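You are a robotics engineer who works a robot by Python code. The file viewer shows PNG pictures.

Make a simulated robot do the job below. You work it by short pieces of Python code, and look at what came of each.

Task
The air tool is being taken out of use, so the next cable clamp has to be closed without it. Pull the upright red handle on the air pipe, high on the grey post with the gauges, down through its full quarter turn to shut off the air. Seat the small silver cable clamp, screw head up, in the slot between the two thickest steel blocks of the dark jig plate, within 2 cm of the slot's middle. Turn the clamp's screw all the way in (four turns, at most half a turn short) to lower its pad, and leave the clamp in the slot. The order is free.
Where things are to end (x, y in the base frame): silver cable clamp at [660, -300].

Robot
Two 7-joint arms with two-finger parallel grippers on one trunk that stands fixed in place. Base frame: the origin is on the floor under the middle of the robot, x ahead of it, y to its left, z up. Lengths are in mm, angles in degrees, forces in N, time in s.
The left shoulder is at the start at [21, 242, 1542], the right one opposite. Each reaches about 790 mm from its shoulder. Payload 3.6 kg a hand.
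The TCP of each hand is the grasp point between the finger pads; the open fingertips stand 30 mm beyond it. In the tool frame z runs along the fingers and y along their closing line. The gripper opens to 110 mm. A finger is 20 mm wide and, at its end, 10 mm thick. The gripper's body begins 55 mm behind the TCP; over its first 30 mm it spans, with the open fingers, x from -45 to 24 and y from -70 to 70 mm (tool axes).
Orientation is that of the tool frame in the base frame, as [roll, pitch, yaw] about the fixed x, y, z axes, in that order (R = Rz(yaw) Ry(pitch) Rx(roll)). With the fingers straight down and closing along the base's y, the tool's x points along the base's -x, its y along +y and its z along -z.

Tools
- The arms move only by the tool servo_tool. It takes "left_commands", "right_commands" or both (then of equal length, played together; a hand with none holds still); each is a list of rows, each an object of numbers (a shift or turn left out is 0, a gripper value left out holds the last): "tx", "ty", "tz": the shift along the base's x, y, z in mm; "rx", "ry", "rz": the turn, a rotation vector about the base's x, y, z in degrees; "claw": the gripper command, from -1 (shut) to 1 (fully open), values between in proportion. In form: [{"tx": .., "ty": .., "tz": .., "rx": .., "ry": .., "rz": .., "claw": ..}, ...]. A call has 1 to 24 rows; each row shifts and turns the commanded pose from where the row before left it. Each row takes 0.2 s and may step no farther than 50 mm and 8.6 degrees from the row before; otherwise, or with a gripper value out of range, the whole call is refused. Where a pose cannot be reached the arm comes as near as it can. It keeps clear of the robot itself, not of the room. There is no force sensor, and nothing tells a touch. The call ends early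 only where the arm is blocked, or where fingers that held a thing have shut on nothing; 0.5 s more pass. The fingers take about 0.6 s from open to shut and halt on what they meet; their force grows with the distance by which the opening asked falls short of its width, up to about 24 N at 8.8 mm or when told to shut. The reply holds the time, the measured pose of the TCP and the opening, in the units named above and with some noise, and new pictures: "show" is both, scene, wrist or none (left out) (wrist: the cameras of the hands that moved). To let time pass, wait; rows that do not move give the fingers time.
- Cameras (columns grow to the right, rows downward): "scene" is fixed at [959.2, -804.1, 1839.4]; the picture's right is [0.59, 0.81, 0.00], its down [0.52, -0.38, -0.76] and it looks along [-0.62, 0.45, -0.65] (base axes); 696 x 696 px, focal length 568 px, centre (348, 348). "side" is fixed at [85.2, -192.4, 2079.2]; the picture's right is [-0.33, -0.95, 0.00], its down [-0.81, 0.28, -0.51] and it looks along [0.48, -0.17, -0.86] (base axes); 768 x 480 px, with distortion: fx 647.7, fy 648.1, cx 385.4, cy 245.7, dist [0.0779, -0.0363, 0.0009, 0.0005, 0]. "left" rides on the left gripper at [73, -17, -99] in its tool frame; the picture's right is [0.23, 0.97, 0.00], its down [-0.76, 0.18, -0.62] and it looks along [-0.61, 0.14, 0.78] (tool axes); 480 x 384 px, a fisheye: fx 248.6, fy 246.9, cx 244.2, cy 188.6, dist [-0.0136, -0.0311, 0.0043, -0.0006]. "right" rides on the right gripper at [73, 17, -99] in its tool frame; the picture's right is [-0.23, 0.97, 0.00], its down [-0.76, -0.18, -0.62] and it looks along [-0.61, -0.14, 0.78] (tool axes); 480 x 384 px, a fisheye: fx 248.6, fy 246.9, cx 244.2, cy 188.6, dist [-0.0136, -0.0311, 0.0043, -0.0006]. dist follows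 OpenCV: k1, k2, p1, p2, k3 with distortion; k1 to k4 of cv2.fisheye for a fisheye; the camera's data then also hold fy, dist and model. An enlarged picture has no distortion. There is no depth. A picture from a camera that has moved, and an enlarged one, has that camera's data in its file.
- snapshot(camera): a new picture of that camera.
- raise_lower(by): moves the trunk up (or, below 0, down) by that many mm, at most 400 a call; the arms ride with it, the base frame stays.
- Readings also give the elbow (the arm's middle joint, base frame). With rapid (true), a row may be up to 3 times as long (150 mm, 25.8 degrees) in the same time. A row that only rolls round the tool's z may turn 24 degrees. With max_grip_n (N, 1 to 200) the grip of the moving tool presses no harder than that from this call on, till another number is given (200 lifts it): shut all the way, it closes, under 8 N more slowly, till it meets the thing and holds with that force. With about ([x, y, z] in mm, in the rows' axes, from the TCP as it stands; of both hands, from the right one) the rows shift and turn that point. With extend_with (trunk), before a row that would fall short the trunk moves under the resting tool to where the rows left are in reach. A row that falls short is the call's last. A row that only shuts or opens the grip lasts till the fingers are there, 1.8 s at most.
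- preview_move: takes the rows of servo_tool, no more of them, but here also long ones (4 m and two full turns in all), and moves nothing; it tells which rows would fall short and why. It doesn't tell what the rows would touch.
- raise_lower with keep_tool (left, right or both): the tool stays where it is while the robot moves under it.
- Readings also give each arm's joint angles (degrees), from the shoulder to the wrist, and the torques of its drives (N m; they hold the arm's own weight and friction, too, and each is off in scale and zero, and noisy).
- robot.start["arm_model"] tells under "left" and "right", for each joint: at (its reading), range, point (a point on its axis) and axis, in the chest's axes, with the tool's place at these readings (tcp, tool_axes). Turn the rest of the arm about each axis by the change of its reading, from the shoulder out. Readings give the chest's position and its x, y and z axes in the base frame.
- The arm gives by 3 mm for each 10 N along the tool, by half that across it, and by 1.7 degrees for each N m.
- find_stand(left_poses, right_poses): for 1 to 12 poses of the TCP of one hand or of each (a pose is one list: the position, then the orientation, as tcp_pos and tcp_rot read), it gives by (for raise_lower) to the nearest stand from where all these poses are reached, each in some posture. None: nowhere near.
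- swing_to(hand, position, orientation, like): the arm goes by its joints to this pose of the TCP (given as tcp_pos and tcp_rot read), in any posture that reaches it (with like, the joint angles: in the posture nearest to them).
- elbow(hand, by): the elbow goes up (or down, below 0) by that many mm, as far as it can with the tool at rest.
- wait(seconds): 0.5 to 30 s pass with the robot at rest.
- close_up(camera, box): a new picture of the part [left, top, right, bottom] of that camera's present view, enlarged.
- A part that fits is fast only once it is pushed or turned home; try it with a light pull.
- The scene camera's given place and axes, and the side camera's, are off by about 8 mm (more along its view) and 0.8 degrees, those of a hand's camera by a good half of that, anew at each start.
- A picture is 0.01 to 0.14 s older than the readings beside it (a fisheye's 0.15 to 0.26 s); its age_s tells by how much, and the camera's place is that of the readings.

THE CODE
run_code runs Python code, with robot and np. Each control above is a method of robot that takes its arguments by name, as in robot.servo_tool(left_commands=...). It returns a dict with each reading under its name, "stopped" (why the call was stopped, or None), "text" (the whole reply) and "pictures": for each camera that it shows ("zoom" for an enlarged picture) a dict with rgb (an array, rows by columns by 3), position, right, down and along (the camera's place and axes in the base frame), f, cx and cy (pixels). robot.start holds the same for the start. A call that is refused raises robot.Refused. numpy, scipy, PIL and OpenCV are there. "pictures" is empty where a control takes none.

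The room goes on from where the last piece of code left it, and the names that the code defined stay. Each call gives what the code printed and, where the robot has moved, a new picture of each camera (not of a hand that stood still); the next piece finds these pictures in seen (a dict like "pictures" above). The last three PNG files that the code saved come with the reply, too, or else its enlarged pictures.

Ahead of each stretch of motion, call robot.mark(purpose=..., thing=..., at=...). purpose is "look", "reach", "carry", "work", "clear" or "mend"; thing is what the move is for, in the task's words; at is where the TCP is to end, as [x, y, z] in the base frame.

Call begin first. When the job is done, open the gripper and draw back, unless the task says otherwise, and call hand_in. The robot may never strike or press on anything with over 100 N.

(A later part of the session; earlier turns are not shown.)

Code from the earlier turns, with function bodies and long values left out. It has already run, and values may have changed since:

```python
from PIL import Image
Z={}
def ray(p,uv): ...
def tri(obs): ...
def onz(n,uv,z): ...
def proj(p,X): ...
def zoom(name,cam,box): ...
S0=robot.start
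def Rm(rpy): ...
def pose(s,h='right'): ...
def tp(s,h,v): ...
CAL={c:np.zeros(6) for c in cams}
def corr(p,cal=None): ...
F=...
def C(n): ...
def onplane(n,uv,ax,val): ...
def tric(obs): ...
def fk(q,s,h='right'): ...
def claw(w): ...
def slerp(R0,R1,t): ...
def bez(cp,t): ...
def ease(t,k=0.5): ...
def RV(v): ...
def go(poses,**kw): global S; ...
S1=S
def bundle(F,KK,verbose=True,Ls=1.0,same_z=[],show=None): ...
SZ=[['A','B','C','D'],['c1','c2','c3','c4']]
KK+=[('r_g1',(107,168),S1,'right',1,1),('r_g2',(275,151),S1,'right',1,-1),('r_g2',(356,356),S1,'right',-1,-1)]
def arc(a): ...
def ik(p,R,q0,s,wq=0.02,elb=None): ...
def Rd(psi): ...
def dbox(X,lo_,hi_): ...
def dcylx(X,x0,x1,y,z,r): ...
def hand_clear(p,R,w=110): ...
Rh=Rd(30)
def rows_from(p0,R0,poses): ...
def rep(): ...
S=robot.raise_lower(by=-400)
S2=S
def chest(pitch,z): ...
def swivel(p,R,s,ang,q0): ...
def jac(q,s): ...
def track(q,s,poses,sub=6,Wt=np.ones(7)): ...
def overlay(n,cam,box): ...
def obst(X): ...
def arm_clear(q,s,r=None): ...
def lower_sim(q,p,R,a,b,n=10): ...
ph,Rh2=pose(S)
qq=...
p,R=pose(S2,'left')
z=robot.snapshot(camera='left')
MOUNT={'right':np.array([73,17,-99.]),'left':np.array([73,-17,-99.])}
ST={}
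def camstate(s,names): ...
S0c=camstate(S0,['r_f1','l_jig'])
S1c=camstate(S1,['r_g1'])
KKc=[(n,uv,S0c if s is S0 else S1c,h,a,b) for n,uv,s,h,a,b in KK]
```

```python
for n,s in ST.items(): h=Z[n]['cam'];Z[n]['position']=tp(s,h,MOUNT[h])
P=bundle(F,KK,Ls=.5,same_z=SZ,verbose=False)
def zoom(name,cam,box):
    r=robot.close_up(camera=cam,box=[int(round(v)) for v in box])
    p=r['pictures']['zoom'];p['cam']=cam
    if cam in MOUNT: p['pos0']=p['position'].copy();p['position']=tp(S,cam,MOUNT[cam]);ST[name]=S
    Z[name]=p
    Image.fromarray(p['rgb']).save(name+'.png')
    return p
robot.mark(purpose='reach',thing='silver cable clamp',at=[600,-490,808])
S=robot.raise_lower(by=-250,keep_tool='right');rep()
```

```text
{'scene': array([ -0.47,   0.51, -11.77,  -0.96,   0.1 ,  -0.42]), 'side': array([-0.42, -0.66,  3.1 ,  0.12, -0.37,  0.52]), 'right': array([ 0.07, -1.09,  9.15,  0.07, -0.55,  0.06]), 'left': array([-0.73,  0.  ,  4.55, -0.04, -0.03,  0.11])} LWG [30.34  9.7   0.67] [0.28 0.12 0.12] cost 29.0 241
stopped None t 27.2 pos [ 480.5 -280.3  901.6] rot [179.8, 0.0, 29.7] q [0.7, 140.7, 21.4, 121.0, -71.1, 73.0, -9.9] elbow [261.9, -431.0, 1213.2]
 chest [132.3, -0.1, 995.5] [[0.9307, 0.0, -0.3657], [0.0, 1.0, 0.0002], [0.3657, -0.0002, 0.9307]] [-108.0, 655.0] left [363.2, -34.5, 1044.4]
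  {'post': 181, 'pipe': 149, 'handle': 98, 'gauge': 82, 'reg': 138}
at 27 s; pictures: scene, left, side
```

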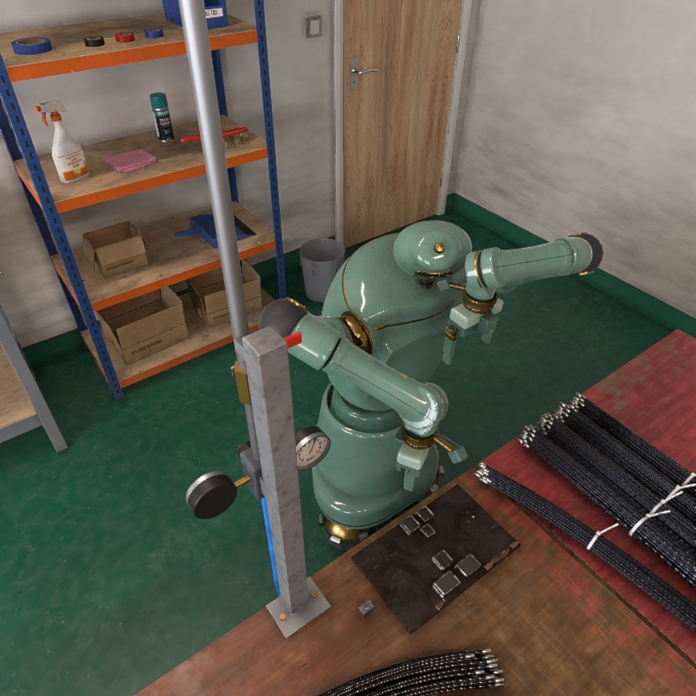

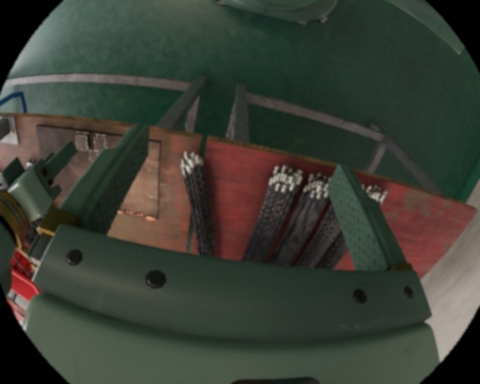

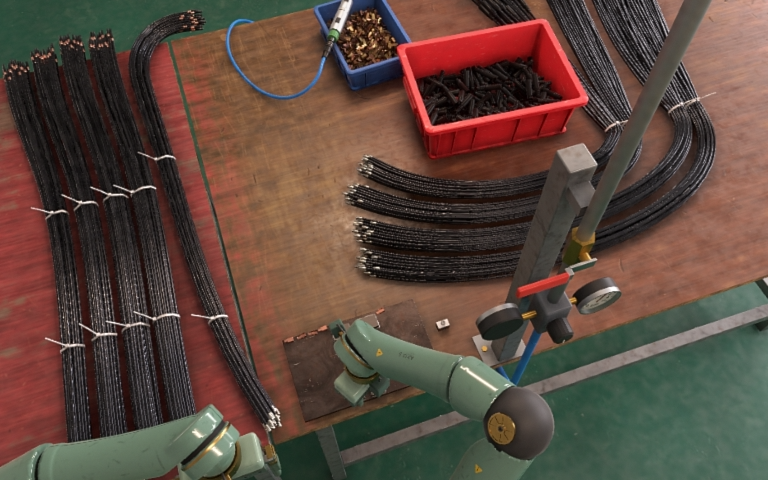

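```python
print(S['text']);S3=S
np.set_printoptions(precision=0,suppress=True,linewidth=160)
ph,_=pose(S)
for tgt in (None,(25,942),(29,892)):
    if tgt is None:q,s=np.array(S['right_joint angles']),S
    else:q,s=lower_sim(S['right_joint angles'],ph,Rh,(21.45,995.5),tgt)
    print(tgt,q,fk(q,s)[2][3],arm_clear(q,s))
    for ang in (None,15,5,-5,-15,-25):
        qq=q if ang is None else swivel(ph,Rh,s,ang,qq)[0]
        ps=[(bez([ph,[540,-300,850],[600,-400,830],[600,-490,825]],t),slerp(Rh,Rd(45),t)) for t in np.arange(1,11)/10]+[([600,-490,808],Rd(45))]
        o=track(qq,s,ps,sub=3);cl=[arm_clear(x,s) for x in o]
        print('  ',ang,qq,fk(qq,s)[2][3],arm_clear(qq,s)['gauge'],'->',o[-1],fk(o[-1],s)[2][3],{k:min(c[k] for c in cl) for k in cl[0]})
np.set_printoptions(precision=2,suppress=True,linewidth=160)
```

```text
clock: 27.2
left_tcp_pos: [363.2, -34.5, 1044.4]
left_tcp_rot: [-179.9, -2.3, -179.8]
left_grip_width: 110.1
left_joint angles: [148.1, 6.5, -78.3, 100.1, -88.9, 118.7, -119.7]
left_joint torques: [9.87, 2.56, 5.76, -2.81, 0.02, -0.05, -0.06]
left_elbow: [400.6, 249.5, 1180.4]
left hand out of reach, approached as far as the arm can: row 1 (row 1: the arm would meet the robot's body; short by 103.0 mm and 0.0 degrees)
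right_tcp_pos: [480.5, -280.3, 901.6]
right_tcp_rot: [179.8, 0.0, 29.7]
right_grip_width: 40.5
right_joint angles: [0.7, 140.7, 21.4, 121.0, -71.1, 73.0, -9.9]
right_joint torques: [7.14, 4.7, 4.31, -4.47, -0.02, -0.1, 0.13]
right_elbow: [261.9, -431.0, 1213.2]
trunk travel left (down, up): [-108.0, 655.0]
chest position: [132.3, -0.1, 995.5]
chest axes: [[0.9307, 0.0, -0.3657], [0.0, 1.0, 0.0002], [0.3657, -0.0002, 0.9307]]
the left hand was carried 17.0 mm aside
None [  1. 141.  21. 121. -71.  73. -10.] [ 264. -431. 1211.] {'post': 181, 'pipe': 149, 'handle': 98, 'gauge': 82, 'reg': 138}
   None [  1. 141.  21. 121. -71.  73. -10.] [ 264. -431. 1211.] 82 -> [-28. 132.  18.  74. -72.  76. -66.] [ 333. -468. 1107.] {'post': 42, 'pipe': 37, 'handle': 94, 'gauge': -43, 'reg': 30}
   15 [ -23.  121.   56.  121. -100.  102.   -8.] [ 289. -497. 1107.] 20 -> [-40. 121.  46.  74. -98.  91. -65.] [ 317. -499. 1056.] {'post': 27, 'pipe': 15, 'handle': 148, 'gauge': -38, 'reg': 7}
   5 [ -38.  117.   75.  121. -110.  114.  -11.] [ 300. -506. 1067.] 11 -> [ -50.  117.   64.   74. -110.  100.  -67.] [ 313. -507. 1028.] {'post': 23, 'pipe': 18, 'handle': 176, 'gauge': -21, 'reg': 11}
   -5 [ -57.  117.   97.  121. -122.  127.  -16.] [ 313. -507. 1026.] 9 -> [ -64.  116.   86.   74. -123.  109.  -70.] [ 311. -510.  998.] {'post': 21, 'pipe': 18, 'handle': 205, 'gauge': 2, 'reg': 26}
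   -15 [ -74.  119.  117.  121. -137.  144.  -25.] [ 326. -501.  985.] 21 -> [ -65.  116.   87.   74. -124.  110.  -71.] [ 311. -510.  996.] {'post': 21, 'pipe': 18, 'handle': 217, 'gauge': 8, 'reg': 30}
   -25 [ -87.  124.  134.  121. -167.  173.  -50.] [ 340. -488.  947.] 43 -> [ -63.  116.   84.   74. -122.  108.  -70.] [ 311. -510. 1000.] {'post': 21, 'pipe': 18, 'handle': 202, 'gauge': 0, 'reg': 24}
(25, 942) [ 13. 140.  22. 120. -69.  83. -17.] [ 247. -433. 1169.] {'post': 188, 'pipe': 154, 'handle': 125, 'gauge': 77, 'reg': 133}
   None [ 13. 140.  22. 120. -69.  83. -17.] [ 247. -433. 1169.] 77 -> [-14. 131.  15.  78. -75.  83. -68.] [ 323. -472. 1080.] {'post': 40, 'pipe': 34, 'handle': 124, 'gauge': -42, 'reg': 27}
   15 [ -9. 122.  54. 120. -95. 109. -13.] [ 285. -494. 1079.] 24 -> [-25. 119.  41.  78. -99.  99. -67.] [ 312. -504. 1027.] {'post': 25, 'pipe': 20, 'handle': 166, 'gauge': -24, 'reg': 12}
   5 [ -24.  118.   73.  120. -105.  121.  -14.] [ 303. -504. 1041.] 13 -> [ -35.  115.   58.   78. -111.  107.  -69.] [ 311. -513.  999.] {'post': 21, 'pipe': 17, 'handle': 191, 'gauge': -6, 'reg': 22}
   -5 [ -42.  117.   94.  120. -117.  134.  -19.] [ 322. -506. 1003.] 12 -> [ -49.  113.   79.   78. -124.  117.  -73.] [ 313. -517.  970.] {'post': 18, 'pipe': 13, 'handle': 218, 'gauge': 11, 'reg': 39}
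   -15 [ -59.  119.  115.  120. -134.  151.  -29.] [ 342. -501.  965.] 25 -> [ -65.  113.  102.   78. -137.  127.  -79.] [ 318. -517.  941.] {'post': 17, 'pipe': 12, 'handle': 241, 'gauge': 29, 'reg': 59}
   -25 [ -69.  122.  127.  120. -163.  180.  -54.] [ 355. -493.  939.] 41 -> [ -66.  113.  103.   78. -139.  128.  -79.] [ 318. -517.  939.] {'post': 18, 'pipe': 12, 'handle': 242, 'gauge': 31, 'reg': 60}
(29, 892) [ 24. 140.  23. 118. -67.  94. -23.] [ 236. -432. 1127.] {'post': 195, 'pipe': 159, 'handle': 150, 'gauge': 78, 'reg': 136}
   None [ 24. 140.  23. 118. -67.  94. -23.] [ 236. -432. 1127.] 78 -> [  0. 131.  12.  81. -77.  90. -70.] [ 316. -474. 1051.] {'post': 40, 'pipe': 36, 'handle': 150, 'gauge': -36, 'reg': 28}
   15 [  5. 123.  53. 118. -91. 116. -17.] [ 285. -489. 1050.] 29 -> [  -9.  119.   36.   81. -101.  107.  -70.] [ 311. -507.  997.] {'post': 24, 'pipe': 22, 'handle': 184, 'gauge': -8, 'reg': 24}
   5 [  -9.  119.   71.  118. -101.  128.  -19.] [ 307. -500. 1016.] 17 -> [ -19.  114.   53.   81. -113.  116.  -73.] [ 313. -516.  969.] {'post': 19, 'pipe': 14, 'handle': 206, 'gauge': 8, 'reg': 37}
   -5 [ -26.  118.   91.  118. -114.  141.  -23.] [ 332. -503.  982.] 17 -> [ -33.  111.   73.   81. -125.  125.  -77.] [ 318. -522.  942.] {'post': 16, 'pipe': 9, 'handle': 229, 'gauge': 19, 'reg': 55}
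   -15 [ -43.  120.  112.  118. -133.  161.  -35.] [ 356. -499.  948.] 31 -> [ -49.  111.   95.   81. -139.  136.  -83.] [ 325. -523.  914.] {'post': 14, 'pipe': 7, 'handle': 247, 'gauge': 37, 'reg': 68}
   -25 [ -50.  121.  119.  118. -153.  180.  -52.] [ 366. -496.  933.] 40 -> [ -51.  111.   98.   81. -141.  137.  -84.] [ 326. -523.  911.] {'post': 14, 'pipe': 7, 'handle': 248, 'gauge': 40, 'reg': 69}
at 27 s; pictures: none, as the robot has not moved
```

```python
np.set_printoptions(precision=0,suppress=True,linewidth=170)
tip=np.array([600.3,-490.1,778])
for nm,s in (('now',S),('-600',chest(25,942)),('-650',chest(29,892))):
    for tilt,az in ((0,0),(8,60),(8,90),(14,30),(14,60),(14,90),(25,90),(40,90)):
        ax=np.cross([0,0,1],[np.cos(np.radians(az)),np.sin(np.radians(az)),0])
        R=RV(ax*tilt)@Rd(az);p=tip-30*R[:,2];q=np.array([-28,132,18,74,-72,76,-66.]);out=[]
        for ang in range(70,-31,-10):
            q,ok,el=swivel(p,R,s,ang,q);c=arm_clear(q,s)
            out.append('%4d%s'%(min(c.values()),min(c,key=c.get)[:2]) if ok else '   -  ')
        print(nm,'%2d %2d'%(tilt,az),''.join(out))
np.set_printoptions(precision=2,suppress=True,linewidth=160)
zoom('sc_head','scene',[380,200,530,350]);zoom('sd_g','side',[460,270,620,400]);zoom('sc_g','scene',[220,400,350,530]);
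```

```text
now  0  0  -34ga -43ga -43ga -42ga -39ga -19ga   1ga   -     -     -     -  
now  8 60    -   -34ga -44ga -43ga -40ga -22ga  -2ga   -     -     -     -  
now  8 90    -   -34ga -43ga -43ga -40ga -23ga  -1ga   -     -     -     -  
now 14 30    -   -22ga -32ga -34ga -28ga -15ga   3ga   -     -     -     -  
now 14 60    -   -21ga -35ga -41ga -35ga -20ga   0ga   -     -     -     -  
now 14 90    -   -22ga -40ga -43ga -41ga -22ga   0ga   -     -     -     -  
now 25 90    -    -1ga -21ga -33ga -29ga -13ga   9ga   -     -     -     -  
now 40 90    -     -    -1ga -12ga -10ga   6ga   -     -     -     -     -  
-600  0  0    -   -43ga -42ga -42ga -25ga  -5ga  16pi  13pi  12pi   -     -  
-600  8 60    -   -31ga -42ga -41ga -28ga  -8ga  14ga  24pi  25pi   -     -  
-600  8 90    -   -31ga -43ga -41ga -28ga  -8ga  14ga  23pi   -     -     -  
-600 14 30    -   -19ga -27ga -27ga -17ga  -1ga  19ga  30po  30po   -     -  
-600 14 60    -   -18ga -30ga -33ga -23ga  -5ga  16ga  36po   -     -     -  
-600 14 90    -   -20ga -36ga -39ga -28ga  -8ga  15ga  31pi   -     -     -  
-600 25 90    -     1ga -18ga -25ga -18ga   0ga  24ga  46pi   -     -     -  
-600 40 90    -     -     2ga  -7ga   0ga  18ga   -     -     -     -     -  
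-650  0  0    -   -37ga -38ga -29ga -12ga   8ga  15pi  10pi   7pi   8pi   -  
-650  8 60    -   -23ga -32ga -28ga -14ga   6ga  25pi  21pi  20pi   -     -  
-650  8 90    -   -24ga -33ga -28ga -14ga   6ga  25pi  19pi  18pi   -     -  
-650 14 30    -   -13ga -19ga -15ga  -3ga  14ga  29po  25po   -     -     -  
-650 14 60    -   -11ga -21ga -21ga  -9ga  10ga  31ga  31po   -     -     -  
-650 14 90    -   -13ga -26ga -26ga -13ga   6ga  29ga  28pi  26pi   -     -  
-650 25 90    -     -    -9ga -13ga  -4ga  15ga  38ga  40pi   -     -     -  
-650 40 90    -     -     9ga   4ga  13ga  33ga   -     -     -     -     -
at 27 s; pictures: sc_head.png, sd_g.png, sc_g.png
```

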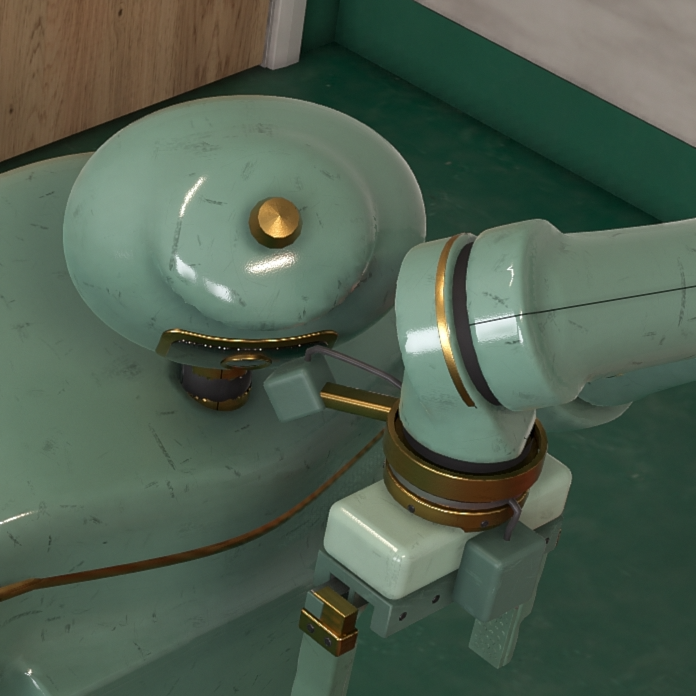

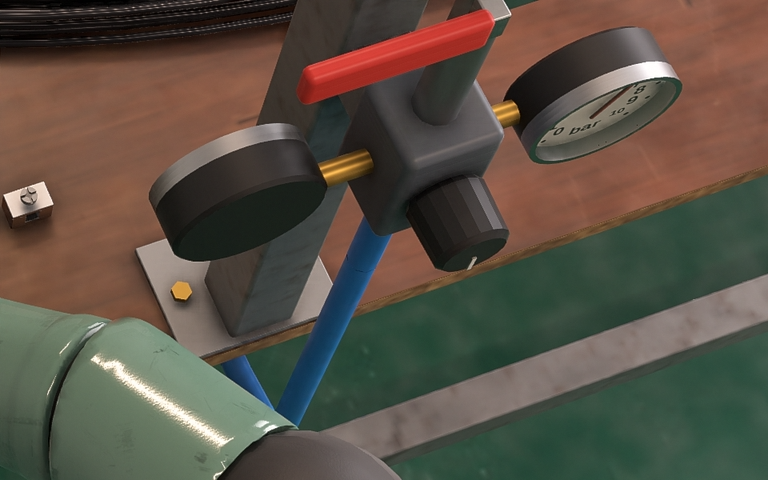

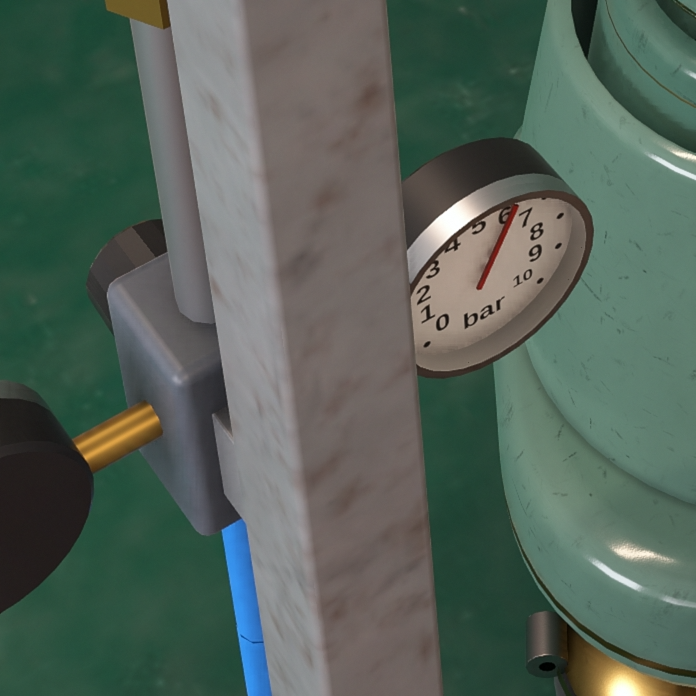

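```python
def fitcirc(pts):
    pts=np.array(pts);A=np.c_[2*pts,np.ones(len(pts))];s=np.linalg.lstsq(A,(pts**2).sum(1),rcond=None)[0];return s[:2],np.sqrt(s[2]+s[:2]@s[:2])
for x in (450,453,456):
    pts=[onplane('sc_g',uv,0,x)[1:] for uv in [(593,232),(541,190),(440,378),(520,343),(572,285),(470,216),(420,266)]]
    print(x,fitcirc(pts),fitcirc([onplane('sd_g',uv,0,x)[1:] for uv in [(149,197),(170,163),(210,138),(250,125),(290,124)]]))
print('post foot',[onplane('sd_g',uv,2,764) for uv in [(232,338),(291,317),(205,283)]])
print('post top',tric([('sc_valve',(360,288))]*1+[('sd_g',(291,317))])[0])
zoom('sd_top','side',[530,130,626,190])
zoom('r_hose','right',[395,120,480,240])
def linefit(obs):
    N=[];b=[]
    for n,u1,u2 in obs:
        o,d1=ray(C(n),u1);_,d2=ray(C(n),u2);nn=np.cross(d1,d2);nn/=np.linalg.norm(nn);N.append(nn);b.append(nn@o)
    N=np.array(N);b=np.array(b)
    return [np.r_[np.linalg.lstsq(N[:,:2],b-N[:,2]*z,rcond=None)[0],z] for z in (900,1000,1060)]
print('hose',linefit([('sd_post',(330,282),(260,428)),('sc_g',(235,528),(266,690))]))
print('post -x+y edge',linefit([('sd_g',(232,338),(330,100)),('r_valve',(400,262),(470,152))]))
```

```text
450 (array([-501.02, 1089.09]), np.float64(37.599809172991016)) (array([-496.03, 1125.03]), np.float64(34.79665103291282))
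453 (array([-502.82, 1093.49]), np.float64(37.38138701365652)) (array([-498.54, 1117.15]), np.float64(35.08452186649973))
456 (array([-504.61, 1097.9 ]), np.float64(37.162964854270584)) (array([-501.05, 1109.28]), np.float64(35.37239270009244))
post foot [array([ 485.46, -571.06,  764.  ]), array([ 485.83, -608.4 ,  764.  ]), array([ 521.54, -570.21,  764.  ])]
post top [ 320.59 -493.67 1247.3 ]
hose [array([ 440.03, -591.3 ,  900.  ]), array([ 442.48, -594.29, 1000.  ]), array([ 443.94, -596.08, 1060.  ])]
post -x+y edge [array([ 403.23, -491.06,  900.  ]), array([ 406.96, -496.13, 1000.  ]), array([ 409.19, -499.18, 1060.  ])]
at 27 s; pictures: sd_top.png, r_hose.png
```

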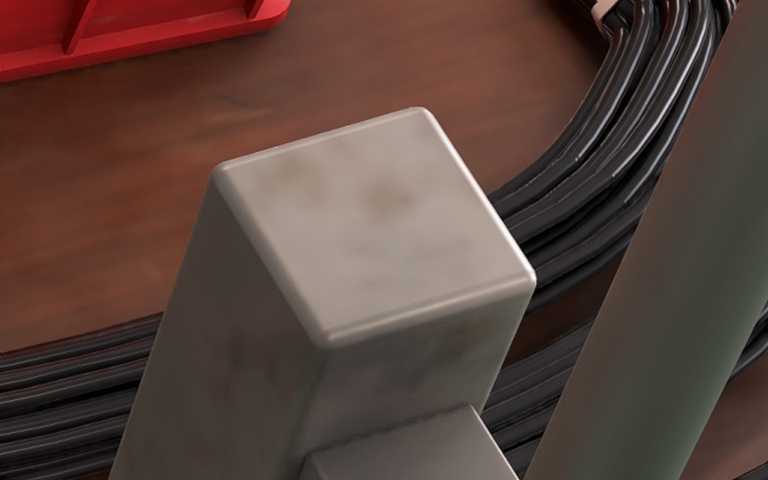

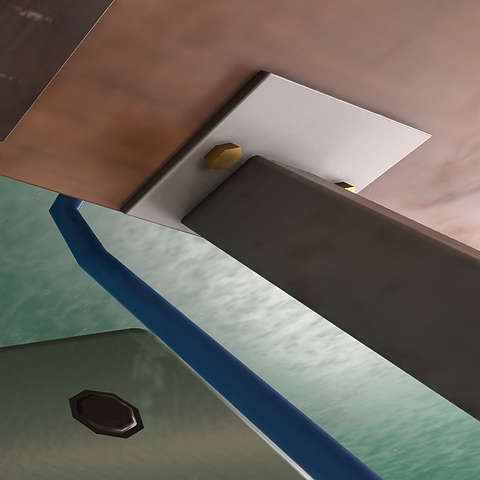

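```python
def obst(X):
    return {'post':dbox(X,[484.5,-610,757],[524,-569.5,1422]),'pipe':np.minimum(dbox(X,[420,-610,1065],[490,-570,2300]),np.hypot(X[...,0]-439,X[...,1]+589)-7.5),
     'handle':dbox(X,[397,-600,1288],[412,-477,1311]),'gauge':dcylx(X,424,458,-505,1099,38),'reg':dbox(X,[383,-614,1065],[470,-563,1130])}
np.set_printoptions(precision=0,suppress=True,linewidth=170)
def pit(z): return 21.45+(995.5-z)*10.45/146
for z in (955,935,915):
    q,s=lower_sim(S['right_joint angles'],ph,Rh,(21.45,995.5),(pit(z),z));qq=q
    print(z,q,fk(q,s)[2][3])
    for ang in (15,0,-5,-10,-15):
        qq=swivel(ph,Rh,s,ang,qq)[0]
        ps=[(bez([ph,[540,-300,850],[600,-400,830],[600,-490,822]],t),slerp(Rh,Rd(45),t)) for t in np.arange(1,11)/10]+[([600,-490,808],Rd(45))]
        o=track(qq,s,ps,sub=3);cl=[arm_clear(x,s) for x in o]
        print('  ',ang,qq,fk(qq,s)[2][3],arm_clear(qq,s)['gauge'],'->',o[-1],fk(o[-1],s)[2][3],{k:min(c[k] for c in cl) for k in cl[0]})
def fish(cam,p,R,X):
    ax={'left':([.23,.97,0],[-.76,.18,-.62],[-.61,.14,.78]),'right':([-.227,.974,0],[-.762,-.178,-.623],[-.607,-.142,.782])}[cam]
    Rc=R@np.array(ax).T;c=CAL[cam];o=p+R@MOUNT[cam]+Rc@c[:3];Rc=Rc@RV(c[3:])
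    v=Rc.T@(np.array(X,float)-o);r=np.hypot(v[0],v[1]);th=np.arctan2(r,v[2]);td=th*(1-.0136*th**2-.0311*th**4+.0043*th**6-.0006*th**8)
    return np.array([244.2+248.6*td*v[0]/r,188.6+246.9*td*v[1]/r])
pl,Rl=pose(S,'left')
for d in ([0,0,0],[60,0,-60],[60,60,-60],[90,40,-60],[100,0,-60],[100,100,-60],[130,60,-60]):
    print(d,fish('left',pl+d,Rl,[656,-305,785]),fish('left',pl+d,Rl,[600,-490,780]))
np.set_printoptions(precision=2,suppress=True,linewidth=160)
print(robot.preview_move(left_commands=[{'tx':100,'ty':40}])['text'])
```

```text
955 [ 10. 140.  22. 121. -69.  81. -15.] [ 251. -434. 1179.]
   15 [-12. 121.  54. 121. -96. 107. -11.] [ 286. -495. 1086.] 25 -> [-28. 119.  42.  78. -99.  97. -66.] [ 313. -503. 1035.] {'post': 27, 'pipe': 18, 'handle': 162, 'gauge': -23, 'reg': 11}
   0 [ -36.  117.   84.  121. -112.  125.  -15.] [ 311. -507. 1028.] 13 -> [ -45.  114.   70.   78. -117.  110.  -70.] [ 312. -515.  992.] {'post': 22, 'pipe': 19, 'handle': 201, 'gauge': 6, 'reg': 28}
   -5 [ -45.  117.   95.  121. -118.  132.  -18.] [ 320. -507. 1008.] 15 -> [ -53.  113.   81.   78. -124.  115.  -72.] [ 313. -516.  977.] {'post': 21, 'pipe': 18, 'handle': 214, 'gauge': 15, 'reg': 37}
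   -10 [ -54.  118.  105.  121. -126.  140.  -22.] [ 329. -505.  989.] 21 -> [ -60.  113.   92.   78. -130.  120.  -75.] [ 314. -517.  962.] {'post': 20, 'pipe': 17, 'handle': 227, 'gauge': 23, 'reg': 47}
   -15 [ -62.  119.  115.  121. -134.  149.  -28.] [ 339. -501.  970.] 29 -> [ -65.  113.   99.   78. -135.  123.  -77.] [ 315. -516.  953.] {'post': 20, 'pipe': 17, 'handle': 239, 'gauge': 33, 'reg': 56}
935 [ 15. 140.  22. 120. -68.  85. -17.] [ 246. -434. 1163.]
   15 [ -6. 122.  54. 120. -94. 110. -13.] [ 286. -494. 1075.] 27 -> [ -22.  119.   40.   79. -100.  100.  -67.] [ 312. -505. 1023.] {'post': 27, 'pipe': 21, 'handle': 168, 'gauge': -16, 'reg': 14}
   0 [ -30.  117.   83.  120. -110.  128.  -17.] [ 314. -506. 1019.] 15 -> [ -39.  113.   67.   79. -118.  113.  -71.] [ 312. -517.  980.] {'post': 21, 'pipe': 17, 'handle': 206, 'gauge': 11, 'reg': 33}
   -5 [ -39.  117.   94.  120. -117.  135.  -19.] [ 324. -506. 1000.] 17 -> [ -46.  113.   78.   79. -124.  118.  -73.] [ 314. -519.  966.] {'post': 20, 'pipe': 16, 'handle': 219, 'gauge': 17, 'reg': 43}
   -10 [ -48.  118.  104.  120. -124.  143.  -23.] [ 334. -505.  981.] 22 -> [ -54.  112.   89.   79. -130.  123.  -76.] [ 316. -519.  952.] {'post': 19, 'pipe': 15, 'handle': 231, 'gauge': 25, 'reg': 53}
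   -15 [ -56.  119.  114.  120. -134.  153.  -30.] [ 345. -501.  963.] 31 -> [ -62.  112.  101.   79. -137.  128.  -79.] [ 318. -519.  937.] {'post': 19, 'pipe': 15, 'handle': 241, 'gauge': 36, 'reg': 62}
915 [ 19. 140.  23. 119. -68.  89. -20.] [ 241. -433. 1147.]
   15 [ -1. 123.  53. 119. -93. 113. -15.] [ 285. -492. 1063.] 29 -> [ -16.  119.   38.   80. -100.  103.  -69.] [ 311. -506. 1011.] {'post': 26, 'pipe': 25, 'handle': 175, 'gauge': -10, 'reg': 19}
   0 [ -24.  118.   82.  119. -109.  131.  -18.] [ 316. -504. 1010.] 17 -> [ -33.  113.   65.   80. -118.  116.  -73.] [ 313. -518.  969.] {'post': 20, 'pipe': 16, 'handle': 211, 'gauge': 15, 'reg': 40}
   -5 [ -33.  117.   92.  119. -115.  138.  -21.] [ 328. -505.  991.] 19 -> [ -40.  112.   76.   80. -125.  121.  -75.] [ 315. -520.  955.] {'post': 19, 'pipe': 15, 'handle': 224, 'gauge': 20, 'reg': 49}
   -10 [ -42.  118.  103.  119. -123.  146.  -25.] [ 339. -504.  974.] 25 -> [ -48.  111.   87.   80. -131.  126.  -77.] [ 318. -521.  941.] {'post': 18, 'pipe': 14, 'handle': 235, 'gauge': 29, 'reg': 58}
   -15 [ -50.  119.  113.  119. -133.  156.  -32.] [ 350. -500.  956.] 34 -> [ -56.  112.   98.   80. -138.  132.  -81.] [ 321. -521.  927.] {'post': 17, 'pipe': 13, 'handle': 244, 'gauge': 39, 'reg': 65}
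[0, 0, 0] [ 90. 200.] [ 30. 165.]
[60, 0, -60] [ 73. 195.] [ 11. 156.]
[60, 60, -60] [ 50. 190.] [ -2. 153.]
[90, 40, -60] [ 54. 179.] [ -0. 142.]
[100, 0, -60] [ 69. 178.] [  7. 139.]
[100, 100, -60] [ 33. 170.] [-12. 136.]
[130, 60, -60] [ 43. 159.] [ -7. 125.]
every row is in reach
at 27 s; pictures: scene, side
```

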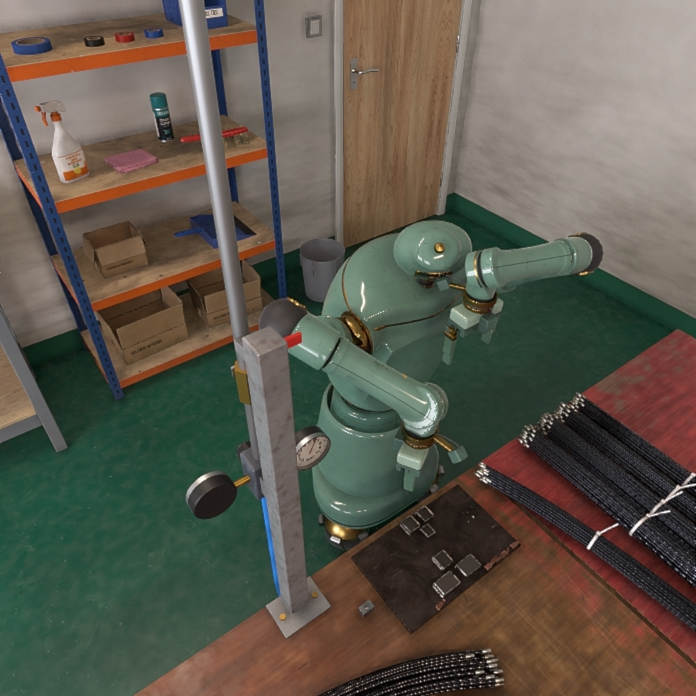

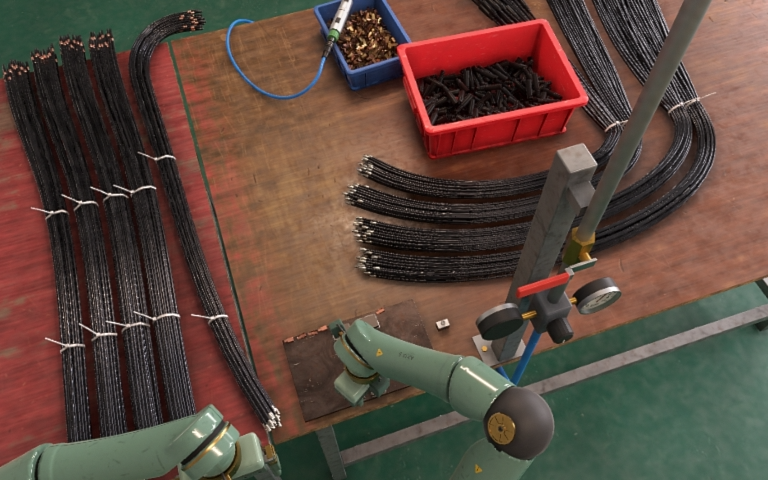

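```python
robot.mark(purpose='clear',thing='left hand, away from the robot so the trunk can sink',at=(pl+[90,30,0]).tolist())
S=robot.servo_tool(left_commands=[{'tx':90*f,'ty':30*f} for f in (.2,.3,.3,.2)]);print(S['stopped'],S['left_tcp_pos'])
robot.mark(purpose='reach',thing='silver cable clamp',at=[600,-490,808])
S=robot.raise_lower(by=-46,keep_tool='right');rep();print(S['text'])
np.set_printoptions(precision=0,suppress=True,linewidth=170)
ph,_=pose(S)
for pm in (ph,[500,-280,870],[520,-280,850],[550,-285,840],[580,-290,835],[600,-300,835]):
    qq=track(S['right_joint angles'],S,[(pm,Rh)])[-1];out=[]
    for ang in range(45,-16,-5):
        qq,ok,el=swivel(np.array(pm,float),Rh,S,ang,qq);out.append(min(arm_clear(qq,S).values()) if ok else None)
    print(pm,out)
np.set_printoptions(precision=2,suppress=True,linewidth=160)
```

```text
None [452.7, -5.1, 1043.8]
stopped None t 30.5 pos [ 480.7 -280.1  901.1] rot [179.8, 0.0, 29.7] q [13.4, 139.5, 22.1, 121.8, -69.2, 82.1, -14.6] elbow [248.2, -437.2, 1173.6]
 chest [154.7, -0.3, 948.2] [[0.903, 0.0, -0.4297], [0.0, 1.0, 0.0002], [0.4297, -0.0002, 0.903]] [-62.0, 701.0] left [453.2, -5.2, 996.7]
  {'post': 187, 'pipe': 152, 'handle': 121, 'gauge': 81, 'reg': 131}
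clock: 30.5
left_tcp_pos: [453.2, -5.2, 996.7]
left_tcp_rot: [-179.9, -2.3, -179.8]
left_grip_width: 110.1
left_joint angles: [152.9, 11.7, -86.3, 94.0, -91.0, 120.6, -134.5]
left_joint torques: [11.42, 2.49, 5.64, -3.23, 0.06, -0.05, -0.12]
left_elbow: [417.3, 274.5, 1129.9]
right_tcp_pos: [480.7, -280.1, 901.1]
right_tcp_rot: [179.8, 0.0, 29.7]
right_grip_width: 40.5
right_joint angles: [13.4, 139.5, 22.1, 121.8, -69.2, 82.1, -14.6]
right_joint torques: [5.82, 4.87, 3.95, -4.88, -0.05, -0.13, 0.13]
right_elbow: [248.2, -437.2, 1173.6]
trunk travel left (down, up): [-62.0, 701.0]
chest position: [154.7, -0.3, 948.2]
chest axes: [[0.903, 0.0, -0.4297], [0.0, 1.0, 0.0002], [0.4297, -0.0002, 0.903]]
[ 481. -280.  901.] [87, 75, 63, 52, 41, 32, 24, 18, 14, 12, 14, 20, 29]
[500, -280, 870] [65, 52, 40, 30, 22, 15, 11, 9, 11, 17, 25, 36, None]
[520, -280, 850] [49, 37, 26, 17, 11, 7, 6, 9, 15, 25, 36, 50, None]
[550, -285, 840] [38, 26, 16, 7, 2, 0, 2, 8, 17, 29, 42, 57, None]
[580, -290, 835] [31, 19, 9, 1, -3, -3, 1, 9, 20, 32, 46, 61, None]
[600, -300, 835] [26, 15, 5, -1, -4, -3, 1, 9, 20, 33, 47, 61, None]
at 30 s; pictures: scene, left, side
```

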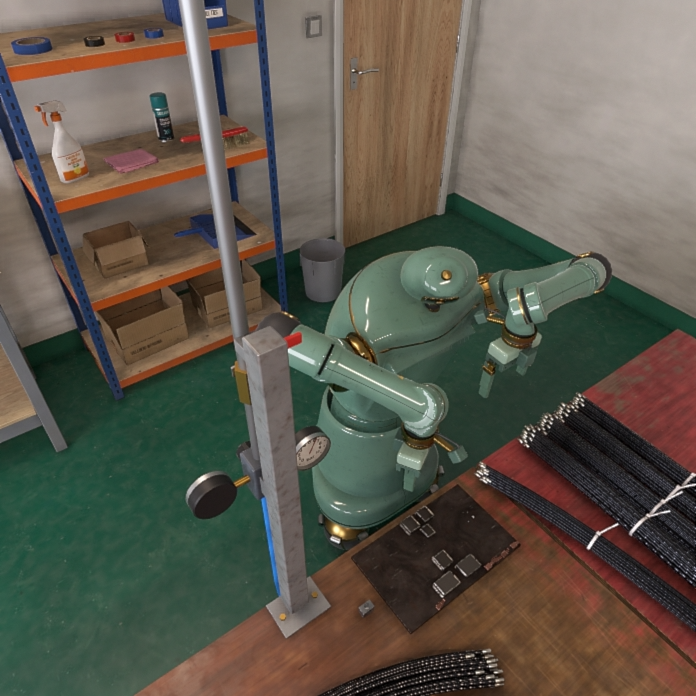

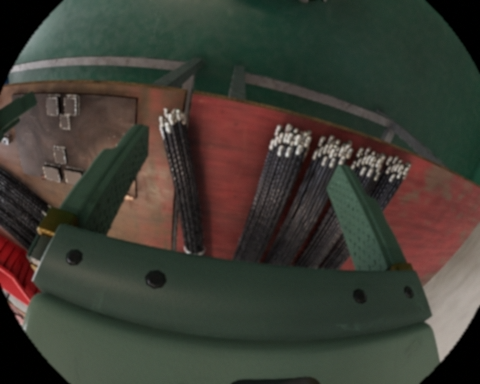

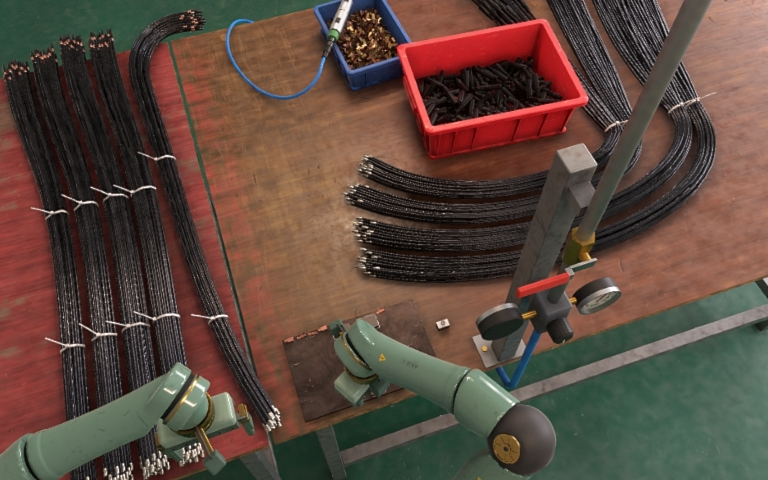

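```python
S=robot.elbow(hand='right',by=-100);rep()
overlay('sd_arm','side',[400,290,592,410]);overlay('sc_arm','scene',[270,380,400,510])
```

```text
stopped None t 31.8 pos [ 480.9 -280.2  900.9] rot [179.9, 0.1, 29.7] q [-10.5, 120.4, 56.7, 121.7, -96.8, 110.2, -11.0] elbow [290.4, -499.5, 1071.9]
 chest [154.4, 0.5, 947.7] [[0.9024, 0.0, -0.431], [0.0, 1.0, 0.0001], [0.431, -0.0001, 0.9024]] [-62.0, 701.0] left [452.7, -5.4, 997.0]
  {'post': 135, 'pipe': 92, 'handle': 162, 'gauge': 24, 'reg': 62}
at 32 s; pictures: scene, side, sd_arm.png, sc_arm.png
```

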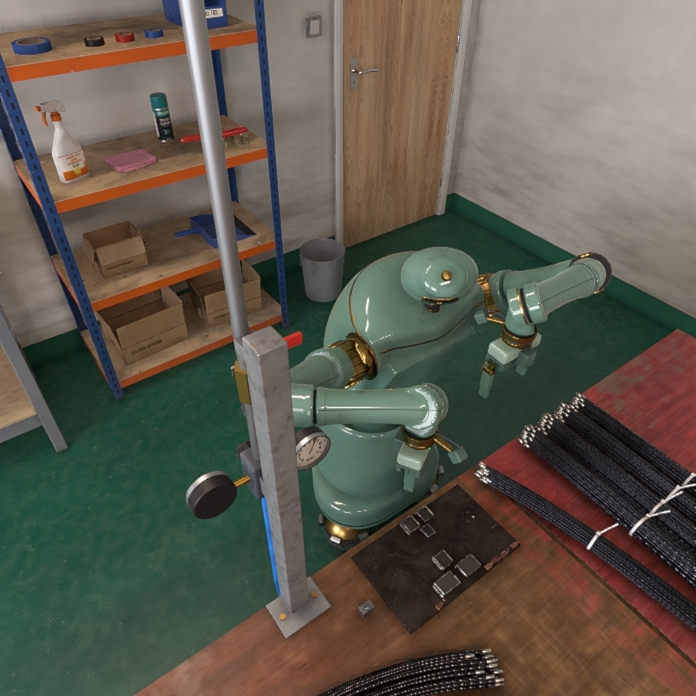

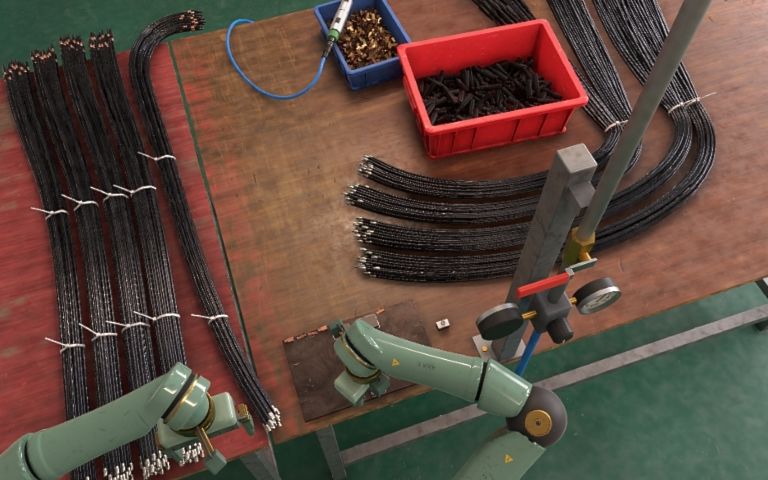

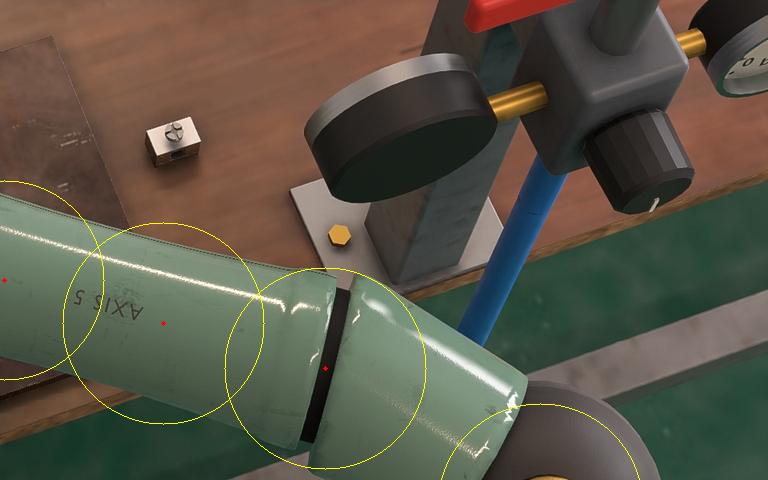

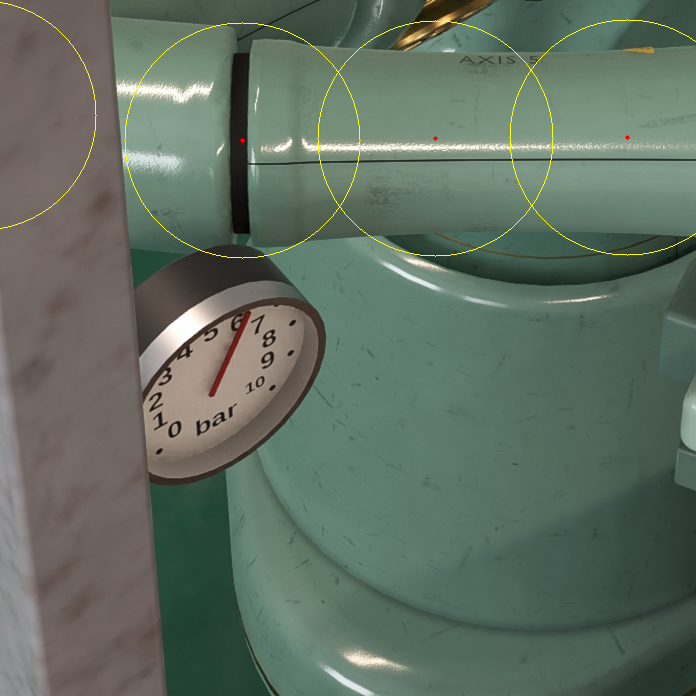

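```python
S=robot.elbow(hand='right',by=-85);rep()
ph,Rh2=pose(S)
np.set_printoptions(precision=0,suppress=True,linewidth=170)
for psi in (45,60,75,90):
    ps=[(bez([ph,[540,-300,850],[600,-400,830],[600.3,-490.1,826]],t),slerp(Rh,Rd(psi),t)) for t in np.arange(1,11)/10]+[([600,-490,808],Rd(psi))]
    o=track(S['right_joint angles'],S,ps,sub=3);cl=[arm_clear(x,S) for x in o]
    print(psi,o[-1],fk(o[-1],S)[2][3],{k:min(c[k] for c in cl) for k in cl[0]},min([hand_clear(np.array(p,float),R,30)[1] for p,R in ps]))
    ps=[(bez([[600,-490,808],[600,-490,845],[656,-400,845],[656,-305.5,835]],t),Rd(psi+90*ease(t,1))) for t in np.arange(1,15)/14]+[([656,-305.5,815],Rd(psi+90))]
    o=track(o[-1],S,ps,sub=3);cl=[arm_clear(x,S) for x in o]
    print('   carry',o[-1],fk(o[-1],S)[2][3],{k:min(c[k] for c in cl) for k in cl[0]},min([hand_clear(np.array(p,float),R,30)[1] for p,R in ps]))
qs=o[-1]
for z in (948,980,1010,1040):
    qq,s=lower_sim(qs,np.array([656,-305.5,815]),Rd(180),(25.5,948),(25.5-(z-948)*.08,z));print(z,qq,fk(qq,s)[2][3],arm_clear(qq,s)['gauge']);out=[]
    for ang in range(-15,50,5):
        qq,ok,el=swivel(np.array([656,-305.5,815]),Rd(150),s,ang,qq);out.append(min(arm_clear(qq,s).values()) if ok else None)
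    print('   ',out)
np.set_printoptions(precision=2,suppress=True,linewidth=160)
```

```text
stopped None t 33.1 pos [ 480.8 -280.3  900.6] rot [180.0, 0.1, 29.7] q [-48.1, 116.7, 101.5, 121.7, -121.7, 138.0, -19.7] elbow [330.6, -509.2, 996.0]
 chest [155.7, -0.3, 950.6] [[0.9027, 0.0, -0.4302], [0.0001, 1.0, 0.0002], [0.4302, -0.0002, 0.9027]] [-62.0, 701.0] left [452.7, -5.6, 996.9]
  {'post': 107, 'pipe': 75, 'handle': 213, 'gauge': 16, 'reg': 53}
45 [ -55.  112.   87.   80. -128.  119.  -73.] [ 314. -521.  965.] {'post': 19, 'pipe': 14, 'handle': 224, 'gauge': 19, 'reg': 42} 55.0
   carry [ -53.  133.   83.   82. -119.  113. -137.] [ 405. -448.  987.] {'post': 19, 'pipe': 15, 'handle': 239, 'gauge': 14, 'reg': 42} 56.5
60 [ -54.  112.   85.   80. -127.  118.  -88.] [ 314. -521.  967.] {'post': 19, 'pipe': 15, 'handle': 224, 'gauge': 19, 'reg': 40} 55.0
   carry [ -52.  134.   82.   82. -118.  112. -152.] [ 404. -448.  990.] {'post': 19, 'pipe': 15, 'handle': 237, 'gauge': 12, 'reg': 40} 56.5
75 [ -52.  112.   83.   80. -126.  117. -102.] [ 314. -521.  969.] {'post': 19, 'pipe': 15, 'handle': 223, 'gauge': 19, 'reg': 39} 53.0
   carry [ -51.  134.   80.   82. -117.  112. -166.] [ 404. -448.  993.] {'post': 20, 'pipe': 15, 'handle': 234, 'gauge': 10, 'reg': 39} 52.1
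90 [ -51.  112.   81.   80. -125.  116. -117.] [ 313. -521.  972.] {'post': 19, 'pipe': 15, 'handle': 223, 'gauge': 18, 'reg': 37} 34.4
   carry [ -24.  138.   41.   92.  -86.   86. -172.] [ 374. -435. 1086.] {'post': 20, 'pipe': 16, 'handle': 152, 'gauge': -19, 'reg': 37} 34.3
948 [ -35.  137.   55.   88.  -96.   93. -172.] [ 391. -438. 1046.] 7
    [None, 79, 65, 52, 40, 29, 20, 14, 10, 10, 13, 19, None]
980 [ -35.  141.   44.   85.  -88.   85. -172.] [ 386. -420. 1091.] 9
    [None, None, None, 43, 32, 23, 16, 11, 10, 11, 16, 23, None]
1010 [ -32.  136.   46.   92.  -89.   87. -172.] [ 347. -443. 1131.] 6
    [None, None, None, None, 29, 22, 16, 14, 13, 16, 21, None, None]
1040 [ -63.  137.   70.   80. -109.   91. -172.] [ 375. -436. 1060.] 9
    [None, None, None, None, None, None, 22, 20, 21, 25, None, None, None]
at 33 s; pictures: scene, side
```

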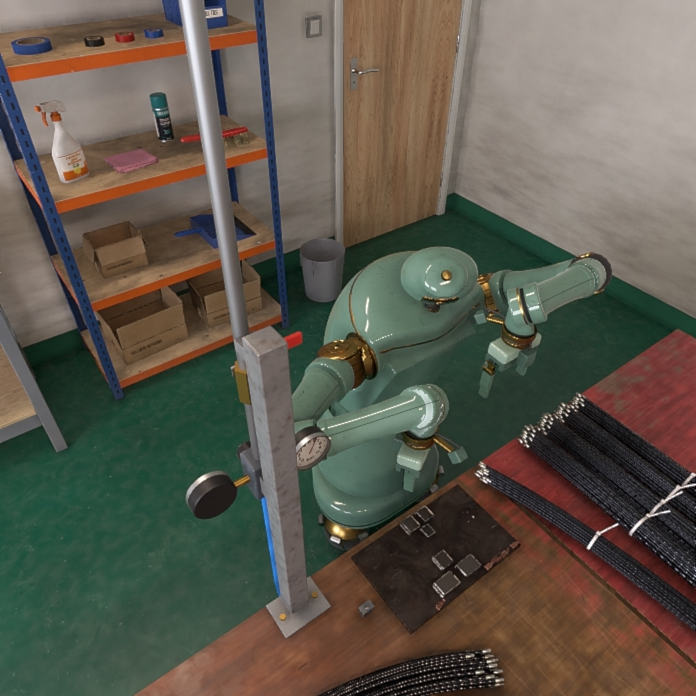

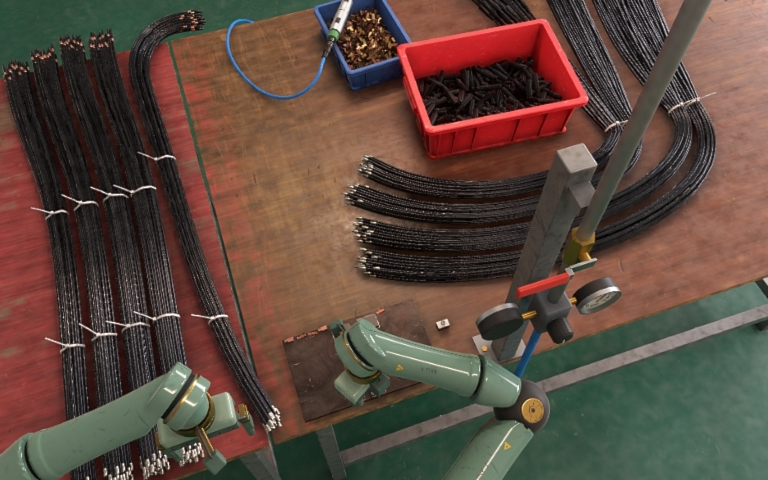

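```python
CMD=[np.array([481.,-280.1,900.6]),Rh.copy()]
path=[(bez([CMD[0],[540,-300,850],[600,-400,830],[600.3,-490.1,822]],t),slerp(Rh,Rd(45),min(1,t/.8)),claw(40-14*min(1,t/.6))) for t in np.arange(1,11)/10]
pred=track(S['right_joint angles'],S,path,sub=3)
go(path[:8]);print(pred[7],arm_clear(S['right_joint angles'],S))
def hz(name,X,half=30,cam='right'):
    u=fish(cam,*pose(S,cam),X);u=np.clip(u,half,[480-half,384-half]);return zoom(name,cam,[u[0]-half,u[1]-half,u[0]+half,u[1]+half])
S4=S
hz('r_c4',P['screw']-[0,0,8],40);overlay('sd_arm','side',[400,270,624,410])
```

```text
stopped None t 35.4 pos [ 592.7 -436.2  826.2] err [-0.74 -0.63 -2.19] [ 0.07  0.21 -0.  ] w 26.4
 q [-47.5, 113.4, 81.3, 88.8, -124.2, 119.9, -63.8] tau [9.67, 2.24, 7.33, -1.07, -0.05, -0.11, 0.07] elbow [317.7, -518.4, 979.5]
[ -53.14  113.09   88.47   89.07 -128.21  122.85  -65.12] {'post': 44, 'pipe': 33, 'handle': 251, 'gauge': 24, 'reg': 46}
at 35 s; pictures: scene, right, side, r_c4.png, sd_arm.png
```

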